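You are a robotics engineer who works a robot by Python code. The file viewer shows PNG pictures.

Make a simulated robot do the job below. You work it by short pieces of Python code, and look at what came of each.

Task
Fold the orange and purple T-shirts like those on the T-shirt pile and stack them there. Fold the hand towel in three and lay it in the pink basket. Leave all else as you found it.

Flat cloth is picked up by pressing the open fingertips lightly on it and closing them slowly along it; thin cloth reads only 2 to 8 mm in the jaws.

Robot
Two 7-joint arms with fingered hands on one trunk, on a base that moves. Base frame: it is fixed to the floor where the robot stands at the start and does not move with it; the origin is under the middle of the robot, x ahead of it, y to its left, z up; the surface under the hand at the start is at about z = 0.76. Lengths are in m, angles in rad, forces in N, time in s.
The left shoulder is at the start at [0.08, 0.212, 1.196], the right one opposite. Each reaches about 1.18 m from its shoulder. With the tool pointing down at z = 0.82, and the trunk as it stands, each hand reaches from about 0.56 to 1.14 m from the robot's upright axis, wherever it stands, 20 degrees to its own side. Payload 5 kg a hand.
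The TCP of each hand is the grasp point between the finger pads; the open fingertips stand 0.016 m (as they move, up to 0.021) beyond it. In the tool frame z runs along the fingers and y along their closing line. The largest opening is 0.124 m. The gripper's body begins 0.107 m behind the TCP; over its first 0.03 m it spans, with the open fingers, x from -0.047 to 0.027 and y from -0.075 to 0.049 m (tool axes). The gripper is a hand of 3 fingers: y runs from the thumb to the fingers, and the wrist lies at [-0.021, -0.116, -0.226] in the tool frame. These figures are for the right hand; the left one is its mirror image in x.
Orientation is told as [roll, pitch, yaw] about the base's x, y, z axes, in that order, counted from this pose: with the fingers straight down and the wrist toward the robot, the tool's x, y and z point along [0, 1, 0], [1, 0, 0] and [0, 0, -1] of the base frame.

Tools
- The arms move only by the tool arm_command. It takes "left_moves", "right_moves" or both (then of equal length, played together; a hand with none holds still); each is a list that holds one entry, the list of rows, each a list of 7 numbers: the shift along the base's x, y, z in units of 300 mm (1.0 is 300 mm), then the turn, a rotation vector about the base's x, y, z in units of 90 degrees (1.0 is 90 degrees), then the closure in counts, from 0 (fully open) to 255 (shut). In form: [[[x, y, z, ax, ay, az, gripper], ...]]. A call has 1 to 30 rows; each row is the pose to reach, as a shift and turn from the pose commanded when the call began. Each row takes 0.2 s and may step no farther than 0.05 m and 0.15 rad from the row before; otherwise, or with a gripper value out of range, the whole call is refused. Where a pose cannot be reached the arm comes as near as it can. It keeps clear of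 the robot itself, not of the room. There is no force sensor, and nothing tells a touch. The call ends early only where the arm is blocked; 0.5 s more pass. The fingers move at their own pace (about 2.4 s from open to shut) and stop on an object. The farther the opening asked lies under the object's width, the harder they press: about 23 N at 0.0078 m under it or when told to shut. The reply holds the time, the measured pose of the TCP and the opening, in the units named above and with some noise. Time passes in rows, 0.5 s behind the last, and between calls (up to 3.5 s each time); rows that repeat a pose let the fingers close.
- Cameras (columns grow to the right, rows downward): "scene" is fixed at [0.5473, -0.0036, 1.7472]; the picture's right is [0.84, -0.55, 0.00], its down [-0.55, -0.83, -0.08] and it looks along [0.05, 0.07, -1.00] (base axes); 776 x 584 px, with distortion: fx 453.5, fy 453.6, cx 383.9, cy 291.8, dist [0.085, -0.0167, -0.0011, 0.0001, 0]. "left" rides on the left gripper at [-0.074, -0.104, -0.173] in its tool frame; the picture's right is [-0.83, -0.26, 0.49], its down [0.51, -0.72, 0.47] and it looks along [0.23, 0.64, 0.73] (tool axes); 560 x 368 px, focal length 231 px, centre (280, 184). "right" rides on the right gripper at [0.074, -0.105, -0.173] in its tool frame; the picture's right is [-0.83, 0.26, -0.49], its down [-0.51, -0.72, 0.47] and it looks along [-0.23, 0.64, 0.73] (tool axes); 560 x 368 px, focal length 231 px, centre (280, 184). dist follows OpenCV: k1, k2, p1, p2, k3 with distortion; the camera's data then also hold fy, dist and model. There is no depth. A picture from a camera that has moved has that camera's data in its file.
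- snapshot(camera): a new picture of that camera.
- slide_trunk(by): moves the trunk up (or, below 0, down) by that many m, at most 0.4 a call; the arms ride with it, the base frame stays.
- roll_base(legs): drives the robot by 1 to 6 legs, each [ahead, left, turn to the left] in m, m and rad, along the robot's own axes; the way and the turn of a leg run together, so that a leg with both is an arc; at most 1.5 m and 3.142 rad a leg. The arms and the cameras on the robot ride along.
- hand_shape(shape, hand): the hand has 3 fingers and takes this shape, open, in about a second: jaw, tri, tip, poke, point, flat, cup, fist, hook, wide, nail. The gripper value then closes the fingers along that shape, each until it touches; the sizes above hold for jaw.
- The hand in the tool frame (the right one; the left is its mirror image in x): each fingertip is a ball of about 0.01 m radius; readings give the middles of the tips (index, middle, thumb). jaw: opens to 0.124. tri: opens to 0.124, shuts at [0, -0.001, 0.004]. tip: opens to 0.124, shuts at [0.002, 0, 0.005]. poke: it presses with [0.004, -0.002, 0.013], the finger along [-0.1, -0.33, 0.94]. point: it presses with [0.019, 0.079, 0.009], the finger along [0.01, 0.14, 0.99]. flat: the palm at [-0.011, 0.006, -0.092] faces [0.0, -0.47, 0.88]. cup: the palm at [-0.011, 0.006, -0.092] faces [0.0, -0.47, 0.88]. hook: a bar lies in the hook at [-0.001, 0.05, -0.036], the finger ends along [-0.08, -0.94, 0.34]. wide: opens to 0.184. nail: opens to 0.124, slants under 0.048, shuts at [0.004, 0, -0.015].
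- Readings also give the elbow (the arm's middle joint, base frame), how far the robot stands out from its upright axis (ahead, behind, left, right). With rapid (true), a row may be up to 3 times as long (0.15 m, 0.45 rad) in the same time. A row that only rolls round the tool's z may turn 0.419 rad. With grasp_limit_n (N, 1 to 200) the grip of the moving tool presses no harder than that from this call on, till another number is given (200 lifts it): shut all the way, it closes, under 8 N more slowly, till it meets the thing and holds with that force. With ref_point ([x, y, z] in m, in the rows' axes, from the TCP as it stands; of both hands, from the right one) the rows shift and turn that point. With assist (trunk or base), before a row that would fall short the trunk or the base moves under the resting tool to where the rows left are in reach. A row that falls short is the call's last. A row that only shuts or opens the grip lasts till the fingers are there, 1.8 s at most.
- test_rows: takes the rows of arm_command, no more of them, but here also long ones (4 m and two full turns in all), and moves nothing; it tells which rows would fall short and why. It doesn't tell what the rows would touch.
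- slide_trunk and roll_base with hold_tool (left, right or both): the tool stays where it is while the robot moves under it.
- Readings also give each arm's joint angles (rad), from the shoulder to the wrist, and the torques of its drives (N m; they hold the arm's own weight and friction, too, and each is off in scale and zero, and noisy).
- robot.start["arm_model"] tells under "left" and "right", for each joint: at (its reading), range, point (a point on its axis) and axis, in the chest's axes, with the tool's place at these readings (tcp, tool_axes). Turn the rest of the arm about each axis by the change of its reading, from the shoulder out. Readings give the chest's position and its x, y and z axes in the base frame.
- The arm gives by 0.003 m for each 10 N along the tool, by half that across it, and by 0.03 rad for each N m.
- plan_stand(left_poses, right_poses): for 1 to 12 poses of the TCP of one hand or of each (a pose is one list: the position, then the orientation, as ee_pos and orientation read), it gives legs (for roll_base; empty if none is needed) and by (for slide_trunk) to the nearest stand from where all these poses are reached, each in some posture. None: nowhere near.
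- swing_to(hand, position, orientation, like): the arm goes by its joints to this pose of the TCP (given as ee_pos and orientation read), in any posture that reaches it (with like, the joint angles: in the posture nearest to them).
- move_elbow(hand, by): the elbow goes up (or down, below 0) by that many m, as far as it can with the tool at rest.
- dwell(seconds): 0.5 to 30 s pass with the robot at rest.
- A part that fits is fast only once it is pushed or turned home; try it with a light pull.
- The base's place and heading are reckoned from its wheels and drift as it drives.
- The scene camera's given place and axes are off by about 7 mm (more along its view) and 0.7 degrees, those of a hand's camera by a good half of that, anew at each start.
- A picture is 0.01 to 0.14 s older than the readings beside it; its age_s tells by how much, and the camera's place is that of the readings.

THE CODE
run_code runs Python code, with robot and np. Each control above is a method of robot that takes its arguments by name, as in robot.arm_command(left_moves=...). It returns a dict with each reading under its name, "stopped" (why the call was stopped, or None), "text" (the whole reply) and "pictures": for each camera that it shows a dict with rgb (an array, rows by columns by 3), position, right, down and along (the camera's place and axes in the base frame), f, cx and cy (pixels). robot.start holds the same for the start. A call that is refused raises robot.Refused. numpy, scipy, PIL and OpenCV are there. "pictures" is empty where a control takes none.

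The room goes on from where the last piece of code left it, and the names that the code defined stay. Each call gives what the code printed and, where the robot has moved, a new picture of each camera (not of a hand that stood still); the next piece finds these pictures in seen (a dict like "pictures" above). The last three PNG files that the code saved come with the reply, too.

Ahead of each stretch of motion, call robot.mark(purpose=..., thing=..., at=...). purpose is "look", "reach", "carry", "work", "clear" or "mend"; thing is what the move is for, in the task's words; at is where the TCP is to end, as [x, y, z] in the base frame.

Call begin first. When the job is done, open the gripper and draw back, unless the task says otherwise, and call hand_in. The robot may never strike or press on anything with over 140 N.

Request:
begin()

```text
The code runs in /workdir/runs/start0.
t: 0.0
left_ee_pos: [0.6906, 0.4613, 0.9447]
left_orientation: [-0.001, 0.0, -0.001]
left_width: 0.1238
left_shape: jaw
left_fingertips: [[-0.0093, 0.0721, 0.0046], [0.016, 0.0703, 0.005], [0.0, -0.072, 0.0023]]
left_joint angles: [0.894, 0.819, 0.086, 1.983, 0.81, -1.635, 0.243]
left_joint torques: [24.97, 17.85, 9.99, 8.29, -0.06, 1.33, 0.23]
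left_elbow: [0.2254, 0.5627, 0.9068]
right_ee_pos: [0.5926, -0.2308, 0.9103]
right_orientation: [0.001, 0.0, 0.001]
right_width: 0.1235
right_shape: jaw
right_fingertips: [[0.0093, 0.0713, 0.003], [-0.0158, 0.0716, 0.0047], [-0.0006, -0.0719, 0.0022]]
right_joint angles: [0.84, 0.443, -0.112, 2.396, 0.407, -1.953, 0.426]
right_joint torques: [26.69, 10.32, 7.81, 9.61, -0.36, 1.18, -0.06]
right_elbow: [0.2477, -0.4157, 0.7921]
trunk travel left (down, up): [-0.39, 0.173]
robot x, y, heading: [0.0018, 0.0008, -0.004]
stands out: [0.786, 0.274, 0.653, 0.497]
chest position: [0.0628, 0.0014, 1.2052]
chest axes: [[0.8633, 0.0, -0.5047], [0.0, 1.0, 0.0], [0.5047, 0.0, 0.8633]]
at 0 s; pictures: scene, right, left
```

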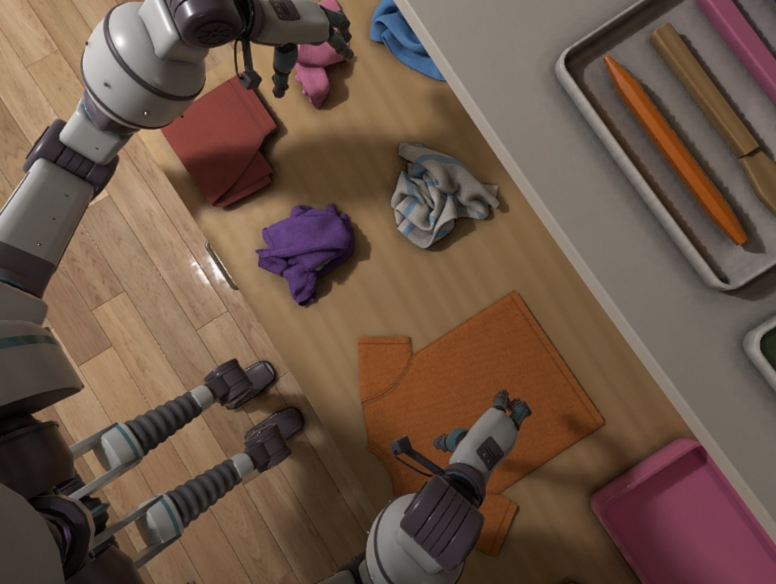

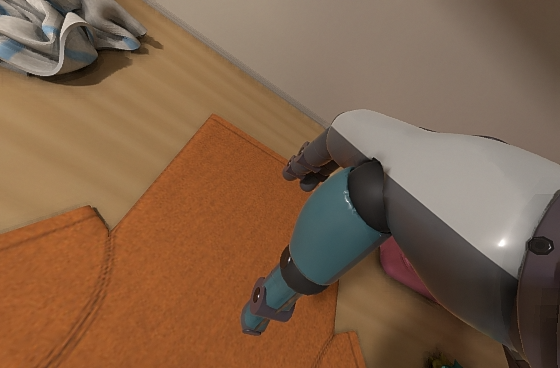

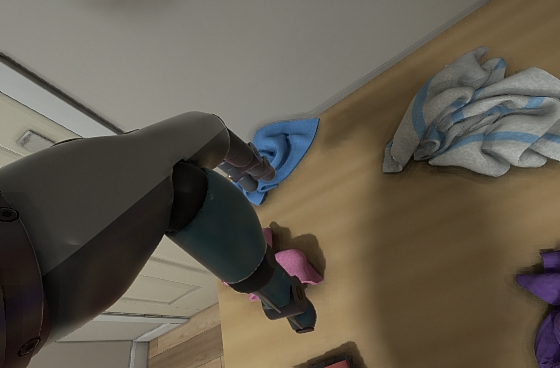

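```python
import numpy as np, cv2, json
from PIL import Image
S=robot.start
print(S.keys())
for k,p in S['pictures'].items():
    print(k,{a:(b if a!='rgb' else b.shape) for a,b in p.items()})
print(S['arm_model'])
print(S['text'])
```

```text
dict_keys(['stopped', 'text', 't', 'left_ee_pos', 'left_orientation', 'left_width', 'left_shape', 'left_fingertips', 'left_joint angles', 'left_joint torques', 'left_elbow', 'right_ee_pos', 'right_orientation', 'right_width', 'right_shape', 'right_fingertips', 'right_joint angles', 'right_joint torques', 'right_elbow', 'trunk travel left (down, up)', 'robot x, y, heading', 'stands out', 'chest position', 'chest axes', 'pictures', 'arm_model'])
scene {'position': array([ 0.5473, -0.0036,  1.7472]), 'right': array([ 0.8367, -0.5477,  0.    ]), 'down': array([-0.5458, -0.8338, -0.0833]), 'along': array([ 0.0456,  0.0697, -0.9965]), 'f': 453.5, 'cx': 383.9, 'cy': 291.8, 'fy': 453.6, 'dist': array([ 0.085 , -0.0167, -0.0011,  0.0001,  0.    ]), 'model': 'radial', 'age_s': 0.047, 'rgb': (584, 776, 3)}
right {'position': array([ 0.4887, -0.1571,  1.0836]), 'right': array([ 0.2611, -0.8297,  0.4933]), 'down': array([-0.7212, -0.5074, -0.4716]), 'along': array([ 0.6416, -0.2327, -0.7309]), 'f': 231.3, 'cx': 280.0, 'cy': 184.0, 'age_s': 0.05, 'rgb': (368, 560, 3)}
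left {'position': array([0.586 , 0.3867, 1.1167]), 'right': array([-0.262 , -0.8304, -0.4918]), 'down': array([-0.7225,  0.5066, -0.4705]), 'along': array([ 0.6398,  0.2321, -0.7327]), 'f': 231.3, 'cx': 280.0, 'cy': 184.0, 'age_s': 0.03, 'rgb': (368, 560, 3)}
{'left': {'at': [0.89308, 0.81769, 0.08587, 1.98287, 0.80948, -1.6359, 0.24173], 'range': [[-1.15192, 2.96706], [-0.40143, 2.56563], [-2.56563, 2.56563], [0.03491, 2.51327], [-2.86234, 2.86234], [-2.00713, 2.00713], [-3.00197, 3.00197]], 'point': [[0.02, 0.1279, 0.0], [0.02, 0.2117, 0.0], [0.0965, 0.3164, -0.0615], [0.2955, 0.5629, -0.1759], [0.3658, 0.554, -0.0484], [0.4602, 0.4824, 0.2275], [0.5109, 0.4824, 0.2063]], 'axis': [[0.0, -1.0, 0.0], [0.627, 0.0, 0.779], [-0.5327, -0.7296, 0.4288], [0.62, -0.6813, -0.389], [-0.3144, 0.2385, -0.9188], [-0.0926, -0.971, -0.2204], [-0.9223, 0.0002, 0.3864]], 'slides': [False, False, False, False, False, False, False], 'tcp': [0.6739, 0.461, 0.0911], 'tool_axes': [[0.0, 1.0, -0.0004], [0.8637, 0.0002, 0.5041], [0.5041, -0.0004, -0.8637]]}, 'right': {'at': [0.83881, 0.44401, -0.11153, 2.39581, 0.40614, -1.95372, 0.42656], 'range': [[-1.15192, 2.96706], [-0.40143, 2.56563], [-2.56563, 2.56563], [0.03491, 2.51327], [-2.86234, 2.86234], [-2.00713, 2.00713], [-3.00197, 3.00197]], 'point': [[0.02, -0.128, 0.0], [0.02, -0.2117, 0.0], [0.1164, -0.2734, -0.0866], [0.3664, -0.4137, -0.2633], [0.3987, -0.3673, -0.1289], [0.3931, -0.252, 0.1483], [0.4438, -0.252, 0.1271]], 'axis': [[0.0, -1.0, 0.0], [-0.6684, 0.0, -0.7438], [0.6717, -0.4296, -0.6036], [-0.2432, -0.8974, 0.3681], [-0.0185, 0.3837, 0.9233], [0.1596, -0.9104, 0.3816], [0.9225, -0.0001, -0.3861]], 'slides': [False, False, False, False, False, False, False], 'tcp': [0.6068, -0.2307, 0.012], 'tool_axes': [[0.0002, 1.0, 0.0001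], [0.8635, -0.0002, 0.5044], [0.5044, 0.0, -0.8635]]}}
t: 0.0
left_ee_pos: [0.6906, 0.4613, 0.9447]
left_orientation: [-0.001, 0.0, -0.001]
left_width: 0.1238
left_shape: jaw
left_fingertips: [[-0.0093, 0.0721, 0.0046], [0.016, 0.0703, 0.005], [0.0, -0.072, 0.0023]]
left_joint angles: [0.894, 0.819, 0.086, 1.983, 0.81, -1.635, 0.243]
left_joint torques: [24.97, 17.85, 9.99, 8.29, -0.06, 1.33, 0.23]
left_elbow: [0.2254, 0.5627, 0.9068]
right_ee_pos: [0.5926, -0.2308, 0.9103]
right_orientation: [0.001, 0.0, 0.001]
right_width: 0.1235
right_shape: jaw
right_fingertips: [[0.0093, 0.0713, 0.003], [-0.0158, 0.0716, 0.0047], [-0.0006, -0.0719, 0.0022]]
right_joint angles: [0.84, 0.443, -0.112, 2.396, 0.407, -1.953, 0.426]
right_joint torques: [26.69, 10.32, 7.81, 9.61, -0.36, 1.18, -0.06]
right_elbow: [0.2477, -0.4157, 0.7921]
trunk travel left (down, up): [-0.39, 0.173]
robot x, y, heading: [0.0018, 0.0008, -0.004]
stands out: [0.786, 0.274, 0.653, 0.497]
chest position: [0.0628, 0.0014, 1.2052]
chest axes: [[0.8633, 0.0, -0.5047], [0.0, 1.0, 0.0], [0.5047, 0.0, 0.8633]]
at 0 s; pictures: none, as the robot has not moved
```

```python
ZT=0.76
def proj(cam,P):
    P=np.asarray(P,float); sh=P.shape[:-1]; P=P.reshape(-1,3)-cam['position']
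    x=P@cam['right']; y=P@cam['down']; z=P@cam['along']
    z=np.where(z<1e-3,np.nan,z)
    x=x/z;y=y/z
    if 'dist' in cam and cam['dist'] is not None:
        k1,k2,p1,p2,k3=cam['dist']; r2=x*x+y*y
        r2=np.where(r2>2.5,np.nan,r2)
        c=1+k1*r2+k2*r2*r2+k3*r2**3
        x,y=x*c+2*p1*x*y+p2*(r2+2*x*x), y*c+p1*(r2+2*y*y)+2*p2*x*y
    return np.stack([cam['cx']+cam['f']*x,cam['cy']+cam.get('fy',cam['f'])*y],-1).reshape(sh+(2,))
def ray(cam,u,v):
    if 'dist' in cam and cam['dist'] is not None:
        K=np.array([[cam['f'],0,cam['cx']],[0,cam.get('fy',cam['f']),cam['cy']],[0,0,1]])
        x,y=cv2.undistortPoints(np.array([[[u,v]]],float),K,np.array(cam['dist'],float))[0,0]
    else:
        x=(u-cam['cx'])/cam['f']; y=(v-cam['cy'])/cam['f']
    d=x*cam['right']+y*cam['down']+cam['along']
    return d/np.linalg.norm(d)
def bp(cam,u,v,z=None):
    z=ZT if z is None else z
    d=ray(cam,u,v); return cam['position']+d*(z-cam['position'][2])/d[2]
def tri(obs):
    A=np.zeros((3,3));b=np.zeros(3)
    for cam,u,v in obs:
        d=ray(cam,u,v);M=np.eye(3)-np.outer(d,d);A+=M;b+=M@cam['position']
    P=np.linalg.solve(A,b)
    return P,[round(float(np.linalg.norm(np.cross(P-c['position'],ray(c,u,v)))),4) for c,u,v in obs]
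def top(cam,x0=0.2,x1=1.05,y0=-0.8,y1=0.85,s=700,z=None,grid=0.1,name=None,gain=1.0):
    z=ZT if z is None else z
    W=int((y1-y0)*s);H=int((x1-x0)*s)
    yy=y1-(np.arange(W)+.5)/s; xx=x1-(np.arange(H)+.5)/s
    Y,X=np.meshgrid(yy,xx)
    uv=np.nan_to_num(proj(cam,np.stack([X,Y,np.full_like(X,z)],-1)),nan=-10).astype(np.float32)
    im=cv2.remap(np.ascontiguousarray(cam['rgb']),uv[...,0],uv[...,1],cv2.INTER_CUBIC)
    im=np.clip(im.astype(float)*gain,0,255).astype(np.uint8)
    if grid:
        ov=im.copy()
        for gx in np.arange(np.ceil(x0/grid-1e-6)*grid,x1,grid):
            r=int((x1-gx)*s);cv2.line(ov,(0,r),(W,r),(255,255,255),1)
        for gy in np.arange(np.ceil(y0/grid-1e-6)*grid,y1,grid):
            c=int((y1-gy)*s);cv2.line(ov,(c,0),(c,H),(255,255,255),1)
        im=cv2.addWeighted(ov,0.25,im,0.75,0)
        for gx in np.arange(np.ceil(x0/grid-1e-6)*grid,x1,grid):
            r=int((x1-gx)*s);cv2.putText(im,'%.2f'%gx,(2,r-2),0,0.4,(255,255,0),1,cv2.LINE_AA)
        for gy in np.arange(np.ceil(y0/grid-1e-6)*grid,y1,grid):
            c=int((y1-gy)*s);cv2.putText(im,'%.2f'%gy,(c+2,12),0,0.4,(255,255,0),1,cv2.LINE_AA)
    if name: Image.fromarray(im).save(name)
    return im
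def zoom(cam,u0,v0,u1,v1,k=4,name='z.png',gain=1.0):
    im=cv2.resize(cam['rgb'][v0:v1,u0:u1],None,fx=k,fy=k,interpolation=cv2.INTER_CUBIC)
    im=np.clip(im.astype(float)*gain,0,255).astype(np.uint8)
    if name: Image.fromarray(im).save(name)
    return im
P0=S['pictures']
top(P0['scene'],name='a.png',s=800,gain=1.3)
zoom(P0['scene'],140,50,310,230,6,'b.png',1.7)
zoom(P0['scene'],240,120,520,320,4,'c.png',1.6)
```

```text
at 0 s; pictures: a.png, b.png, c.png
```

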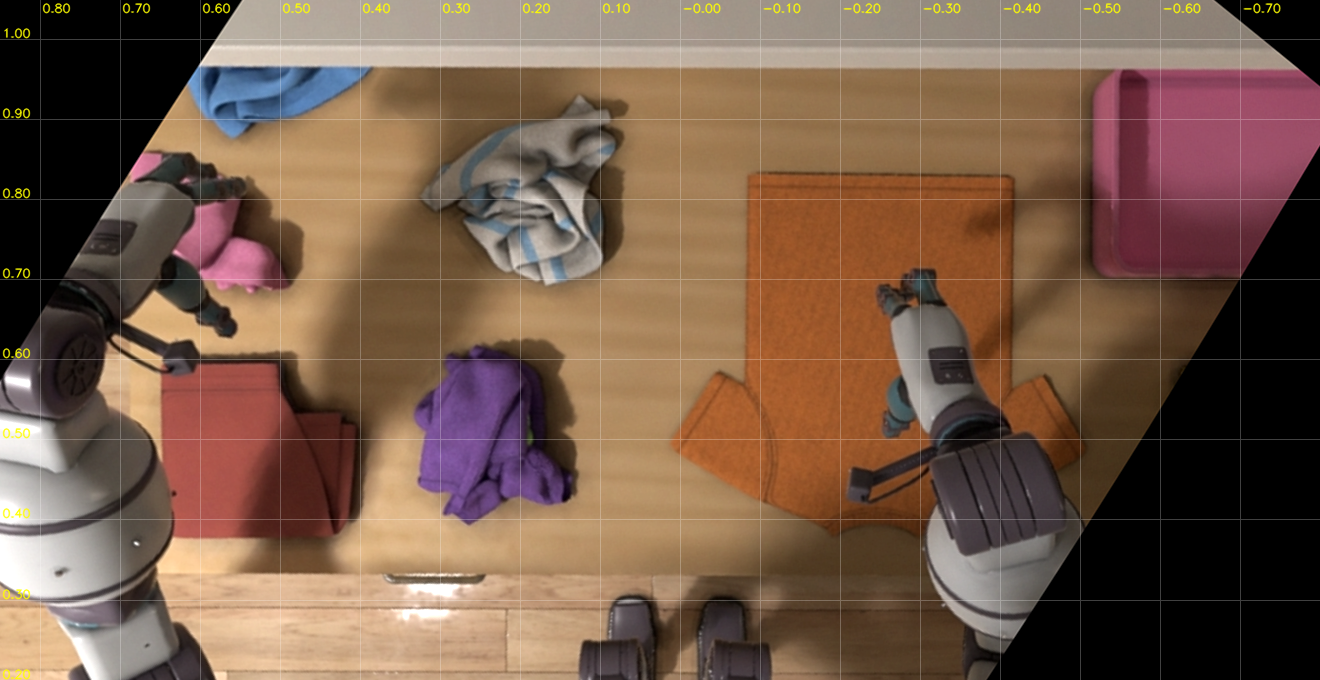

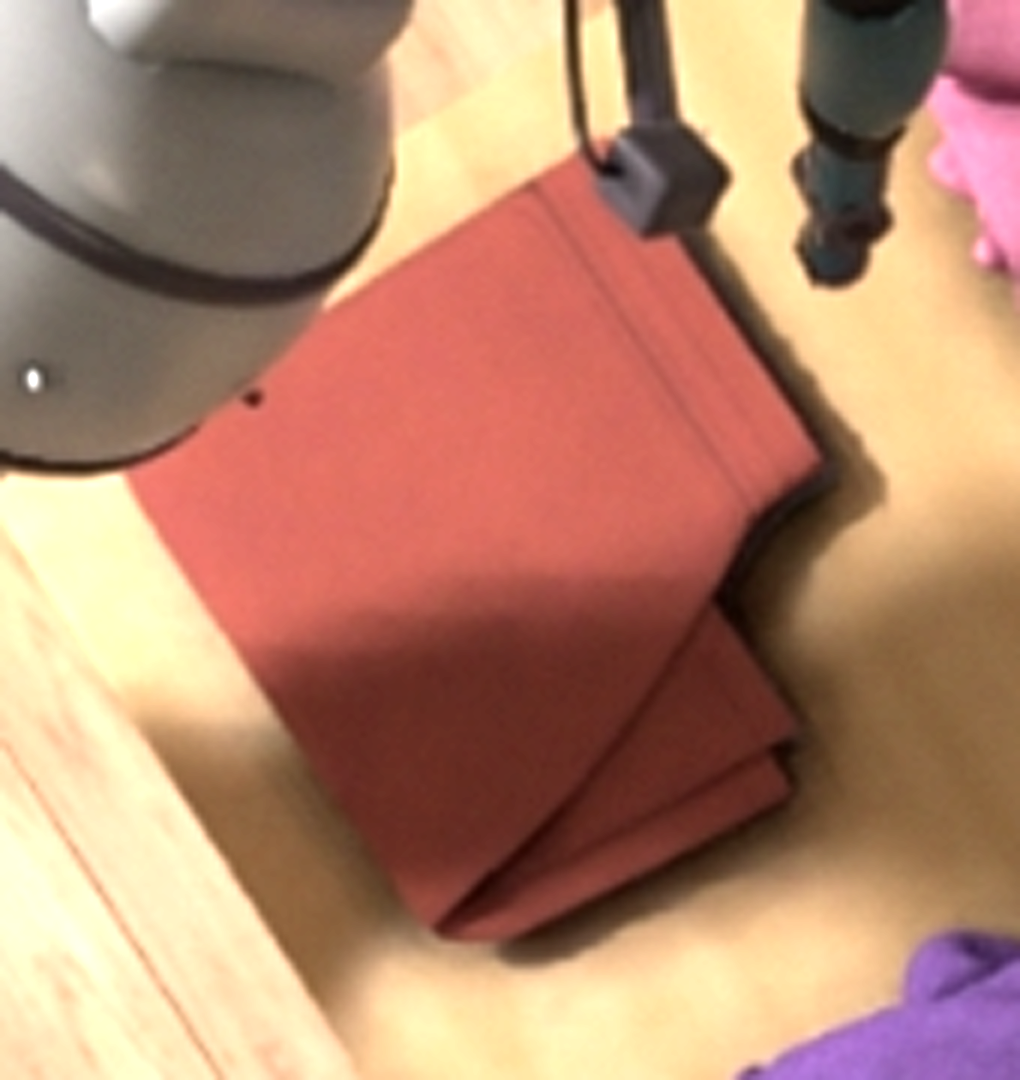

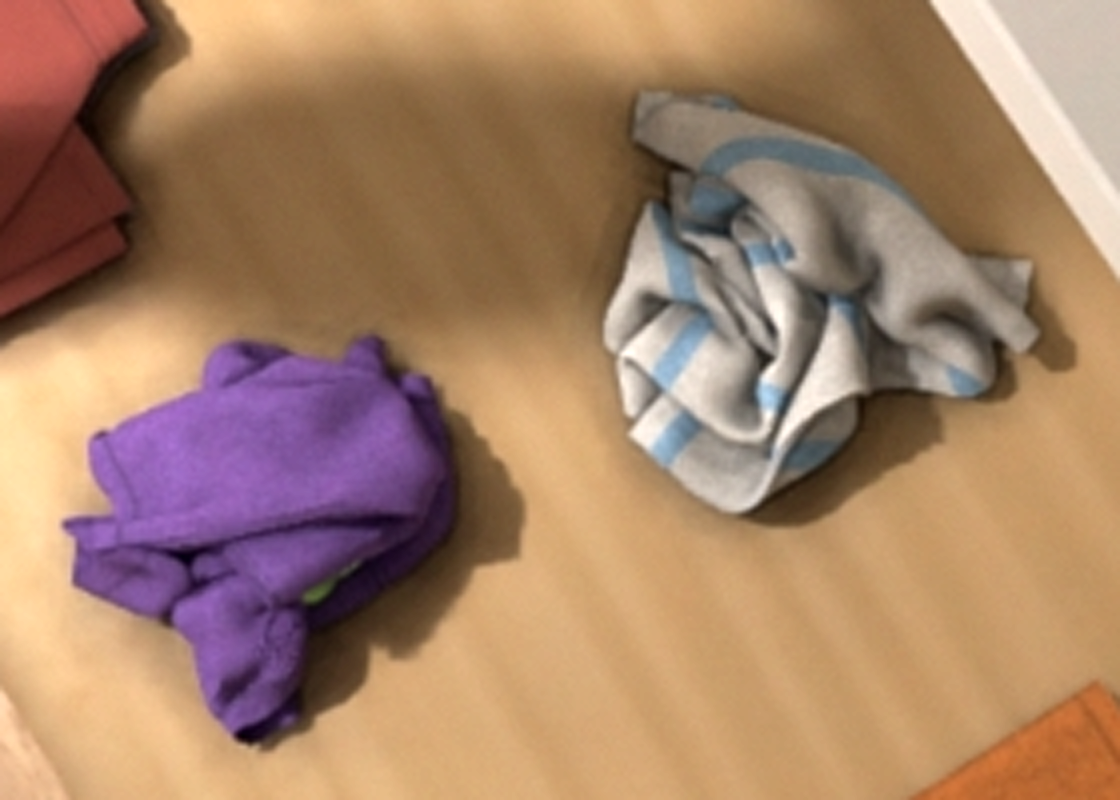

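```python
zoom(P0['right'],0,0,560,368,2.5 and 3,'a.png',1.5)
zoom(P0['left'],0,0,560,368,3,'b.png',1.8)
a=top(P0['right'],x0=0.2,x1=1.3,y0=-1.2,y1=1.2,s=500,gain=1.4); b=top(P0['left'],x0=0.2,x1=1.3,y0=-1.2,y1=1.2,s=500,gain=1.6)
Image.fromarray(np.vstack([a,b])).save('c.png')
```

```text
at 0 s; pictures: a.png, b.png, c.png
```

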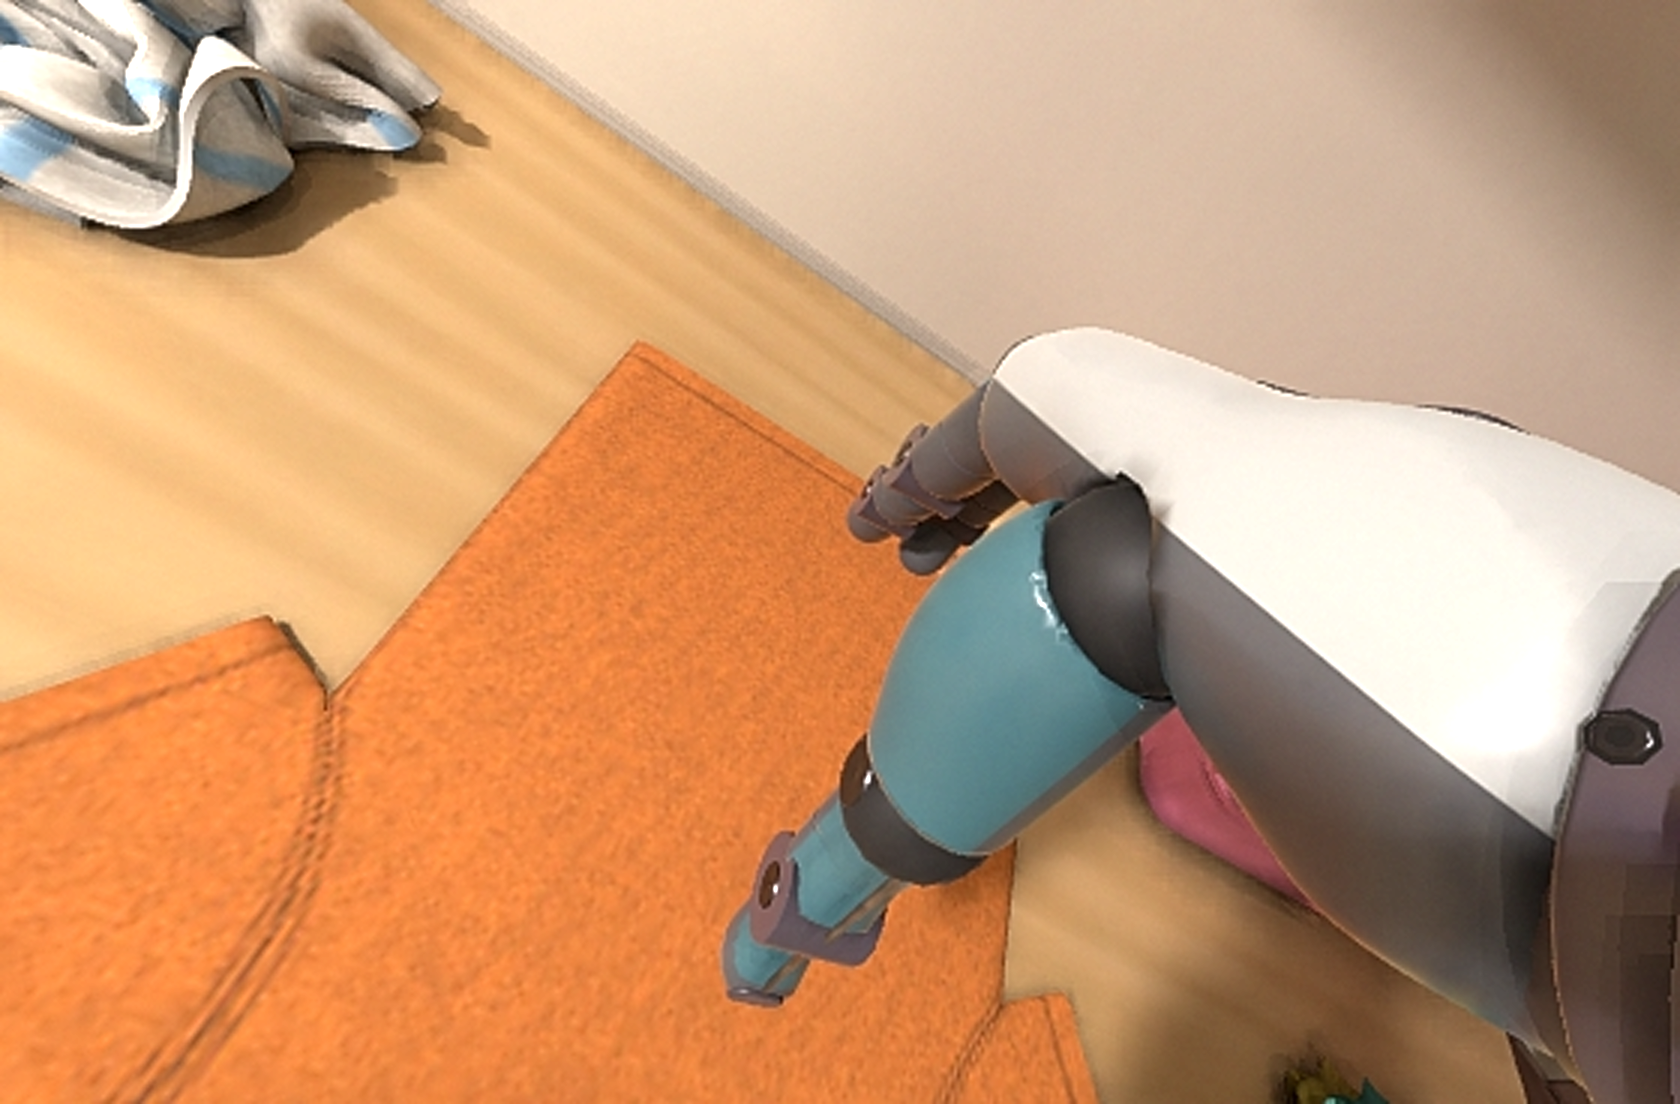

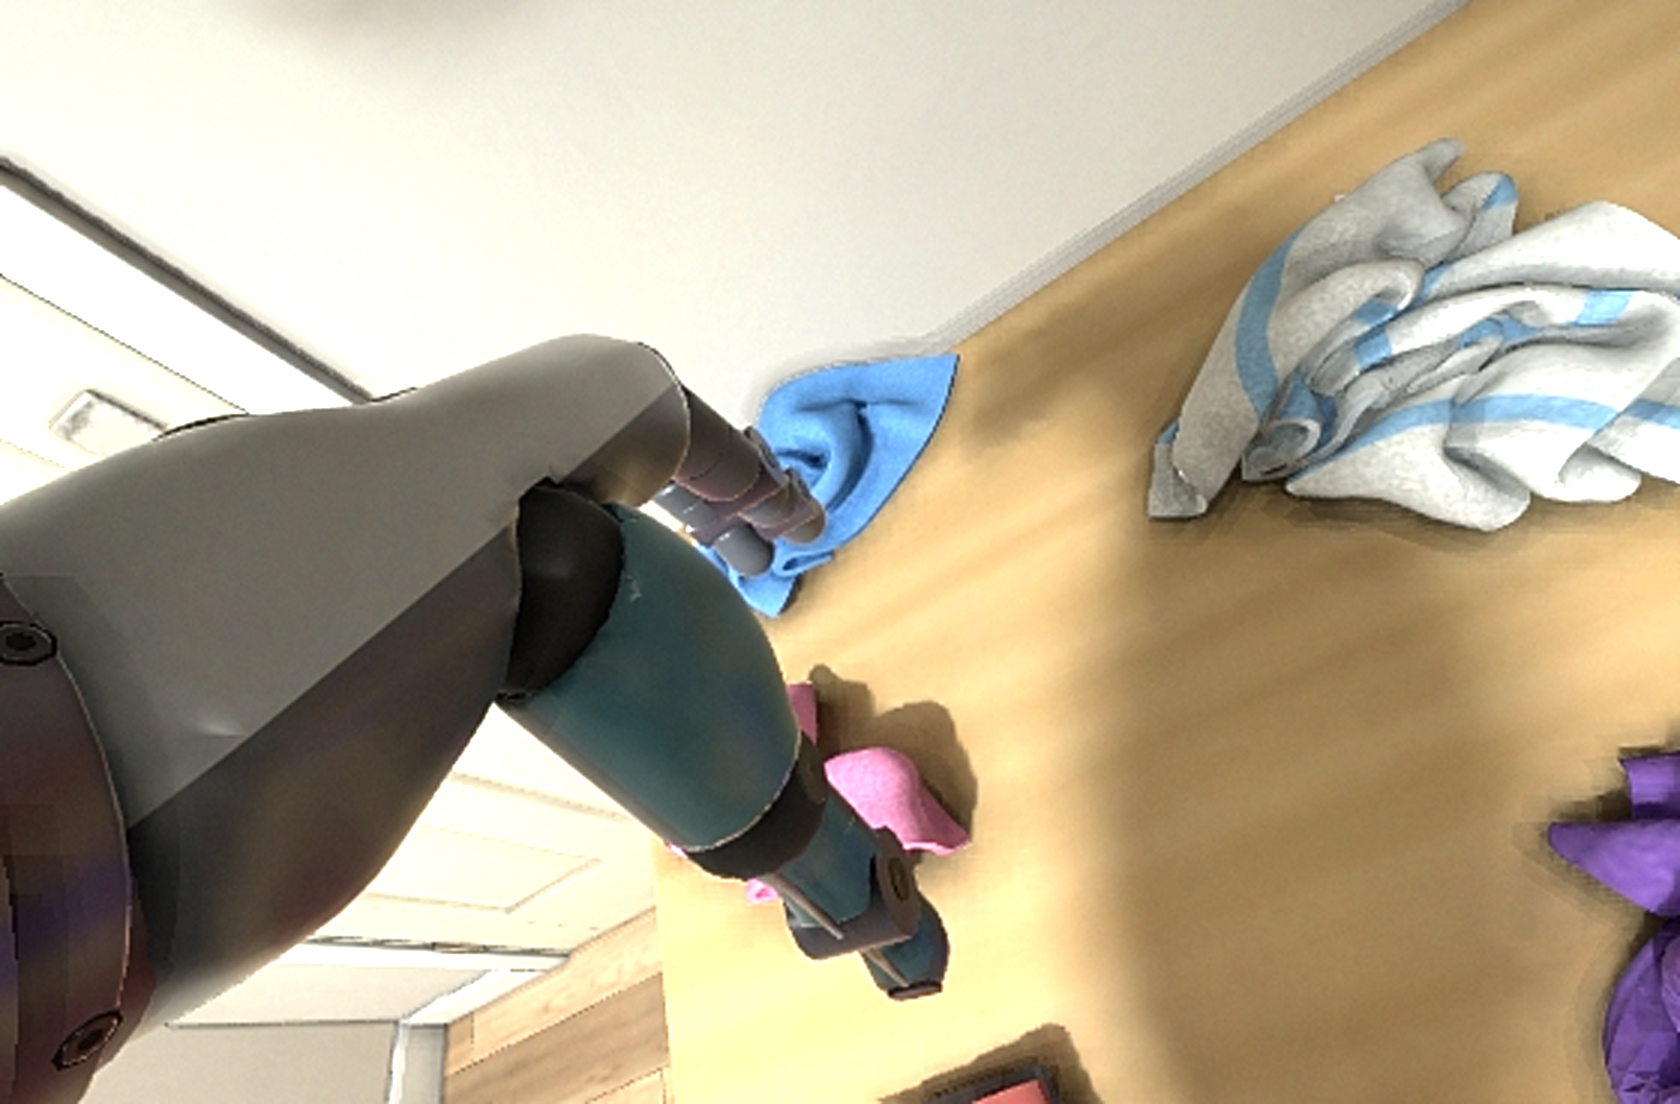

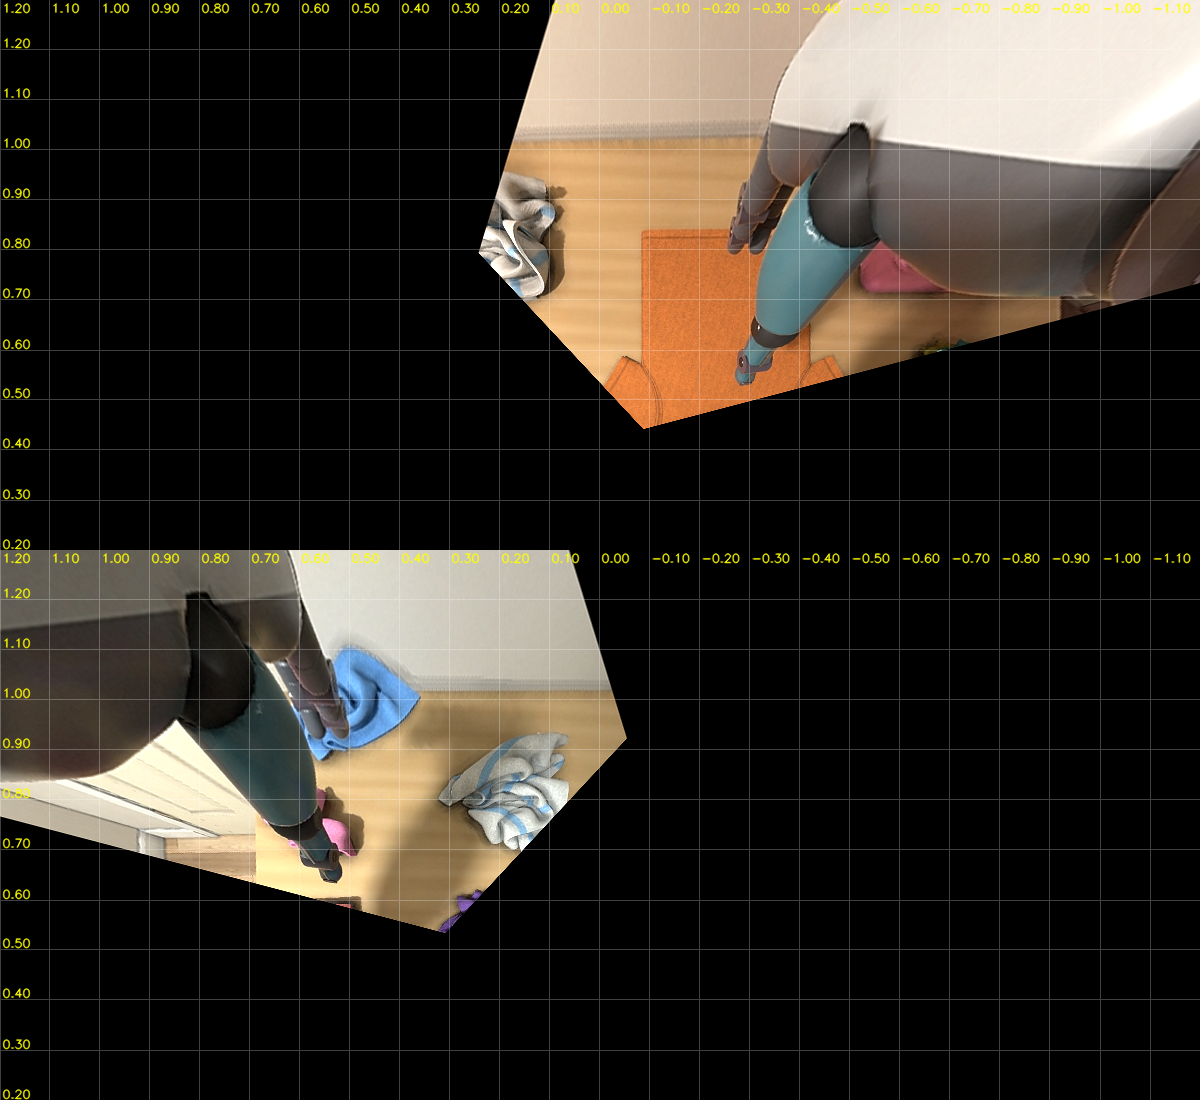

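```python
import time
def snap(c='scene',n=1):
    ims=[]
    for i in range(n):
        r=robot.snapshot(camera=c); p=r['pictures'][c]; ims.append(p['rgb'].astype(float))
    p=dict(p); p['rgb']=np.mean(ims,0).round().astype(np.uint8); return p
t0=time.time(); sc0=snap('scene',6); print(time.time()-t0)
im=top(sc0,0.33,0.66,0.35,0.70,s=3000,z=0.785,grid=0.05,gain=1.0)
g=(255*(im/255.)**0.6).astype(np.uint8)
Image.fromarray(g).save('a.png')
im=top(sc0,0.33,0.66,0.35,0.70,s=3000,z=0.785,grid=0)
L=np.log(im.astype(np.float32).mean(2)+5); hp=cv2.GaussianBlur(L,(0,0),2)-cv2.GaussianBlur(L,(0,0),20)
Image.fromarray(np.clip(128+hp*900,0,255).astype(np.uint8)).save('b.png')
zoom(P0['right'],380,300,560,368,7,'c.png',2.5)
```

```text
8.332436323165894
at 0 s; pictures: a.png, b.png, c.png
```

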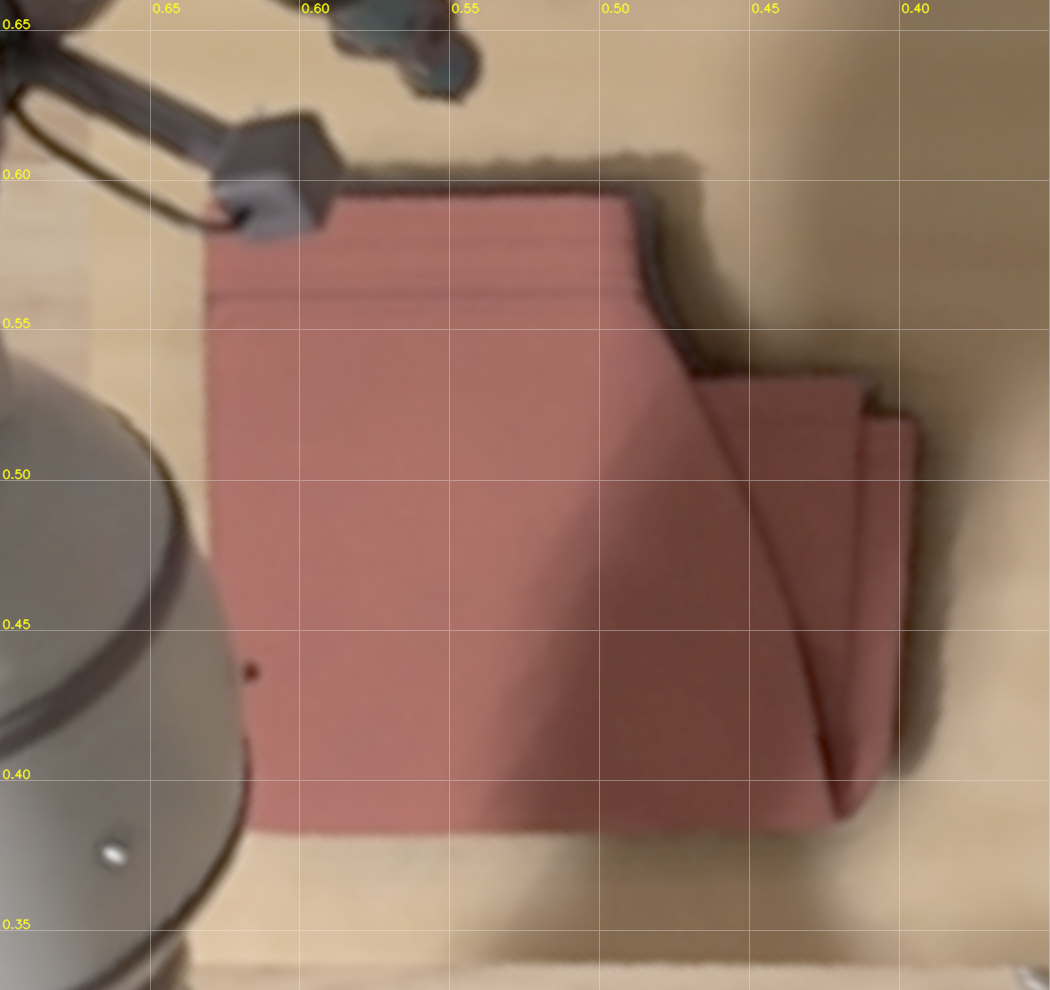

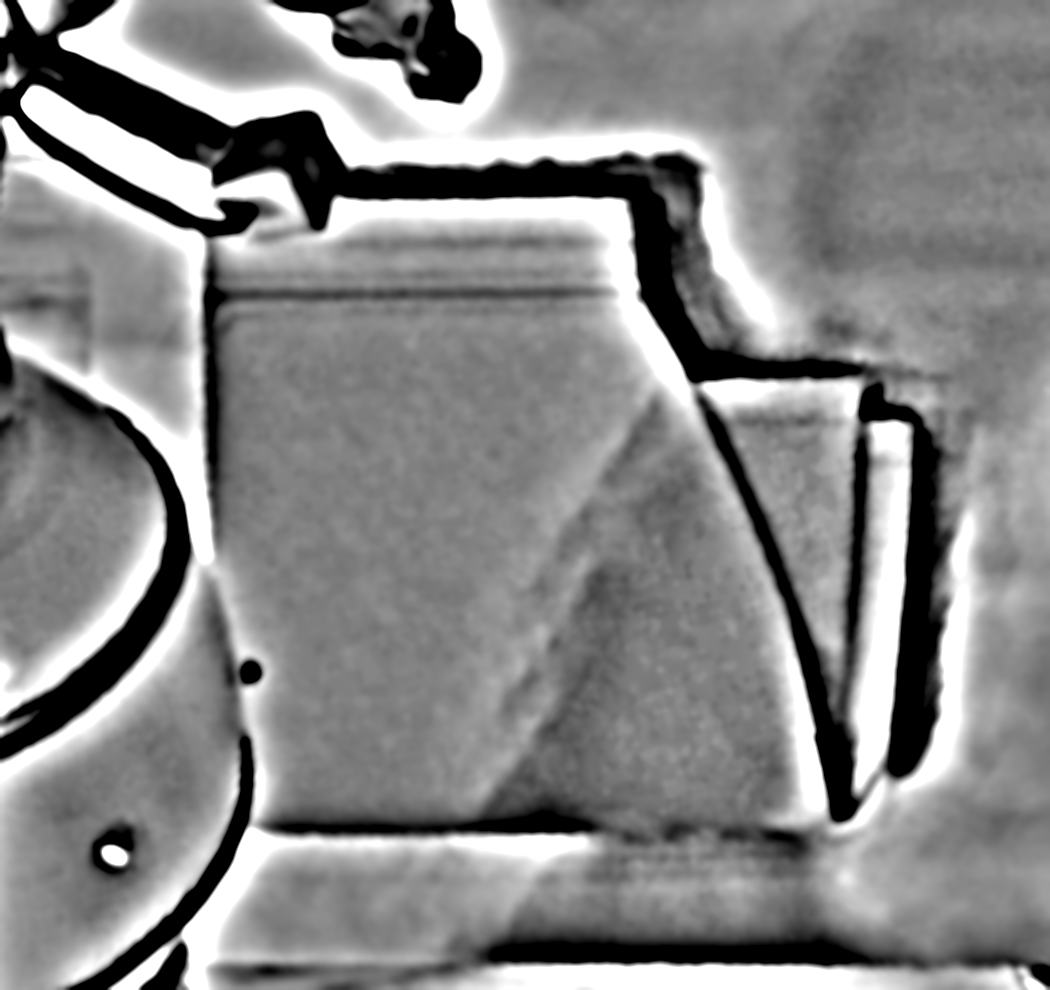

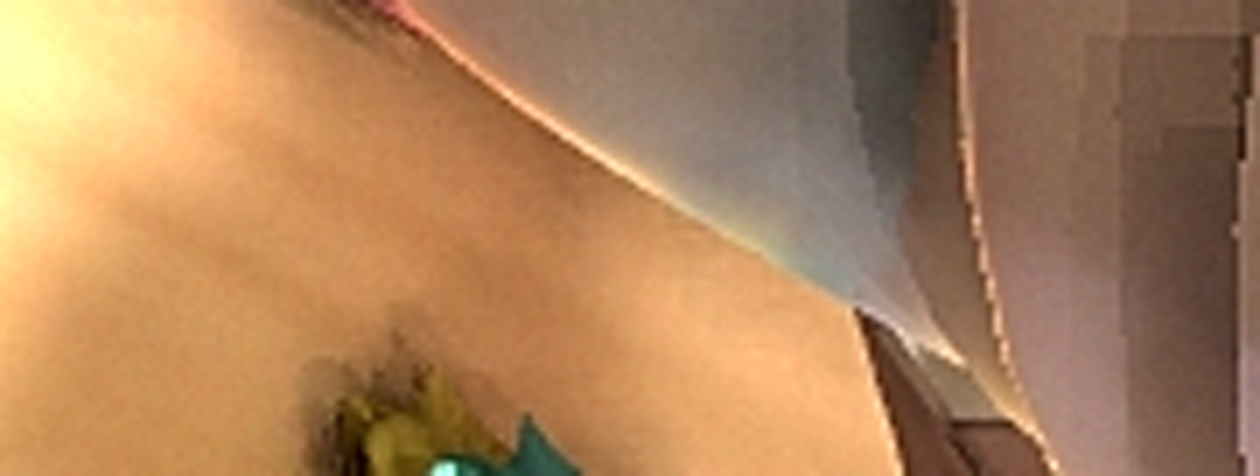

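```python
from scipy.spatial.transform import Rotation as Rot, Slerp
# table height from the hem corner and sleeve corner seen by two cameras
print(tri([(P0['scene'],514.5,290.5),(P0['right'],213,113.7)]))
print(tri([(P0['scene'],410.5,336.5),(P0['right'],90,205.5)]))
print(tri([(P0['scene'],398,153),(P0['left'],383.3,171.5)]))
robot.mark(purpose='reach',thing='orange T-shirt',at=[0.39,-0.48,0.91])
r=robot.roll_base(legs=[[-0.2,-0.25,0.0]])
print(r['text'])
```

```text
(array([ 0.82912105, -0.08690607,  0.76688815]), [0.0, 0.0])
(array([ 0.58734928, -0.04722799,  0.76066235]), [0.0001, 0.0001])
(array([0.7984522 , 0.31643583, 0.75083218]), [0.0096, 0.0096])
t: 3.0
left_ee_pos: [0.4954, 0.2092, 0.9437]
left_orientation: [-0.003, 0.002, -0.002]
left_width: 0.1238
left_shape: jaw
left_fingertips: [[-0.0093, 0.0721, 0.0046], [0.016, 0.0703, 0.005], [0.0, -0.072, 0.0023]]
left_joint angles: [0.894, 0.819, 0.086, 1.983, 0.81, -1.635, 0.243]
left_joint torques: [26.39, 16.91, 10.28, 7.36, 0.04, 1.27, 0.14]
left_elbow: [0.0339, 0.3122, 0.9059]
right_ee_pos: [0.3943, -0.4823, 0.9099]
right_orientation: [0.0, 0.0, -0.004]
right_width: 0.124
right_shape: jaw
right_fingertips: [[0.0093, 0.0713, 0.003], [-0.0158, 0.0716, 0.0047], [-0.0006, -0.0719, 0.0022]]
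right_joint angles: [0.84, 0.443, -0.112, 2.396, 0.407, -1.953, 0.426]
right_joint torques: [26.9, 10.61, 7.73, 9.64, -0.41, 1.11, -0.1]
right_elbow: [0.0463, -0.664, 0.7911]
trunk travel left (down, up): [-0.39, 0.173]
robot x, y, heading: [-0.1986, -0.2538, -0.007]
stands out: [0.787, 0.274, 0.654, 0.496]
chest position: [-0.135, -0.2502, 1.2063]
chest axes: [[0.8631, -0.0028, -0.5051], [0.0028, 1.0, -0.0007], [0.5051, -0.0008, 0.8631]]
at 3 s; pictures: scene, right, left
```

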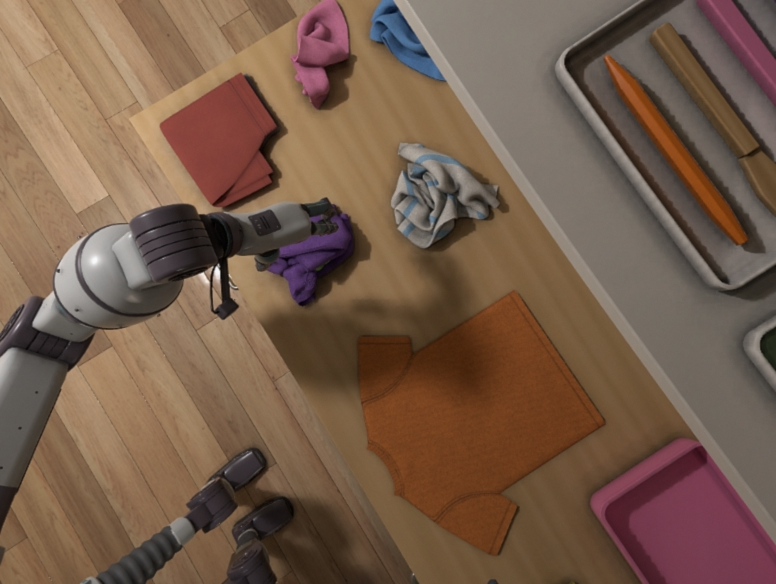

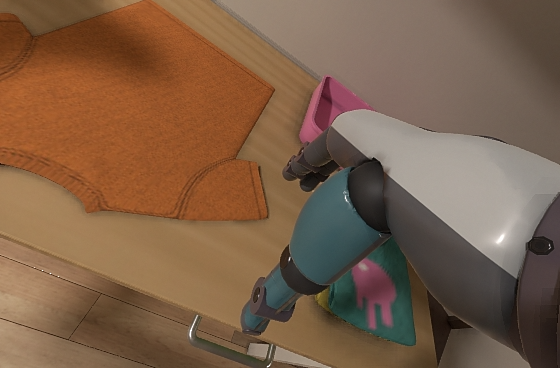

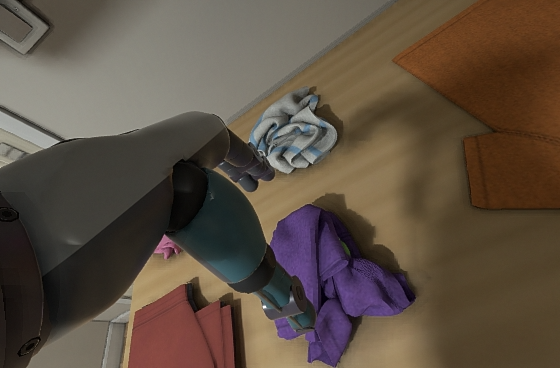

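```python
P1=dict(seen)
sc1=snap('scene',3)
top(sc1,0.25,1.05,-0.75,0.75,s=900,name='a.png',gain=1.3)
top(P1['right'],0.2,1.05,-1.1,0.0,s=1100,name='b.png',gain=1.5,z=0.78)
zoom(P1['right'],280,220,500,368,6,'c.png',1.8)
```

```text
at 3 s; pictures: a.png, b.png, c.png
```

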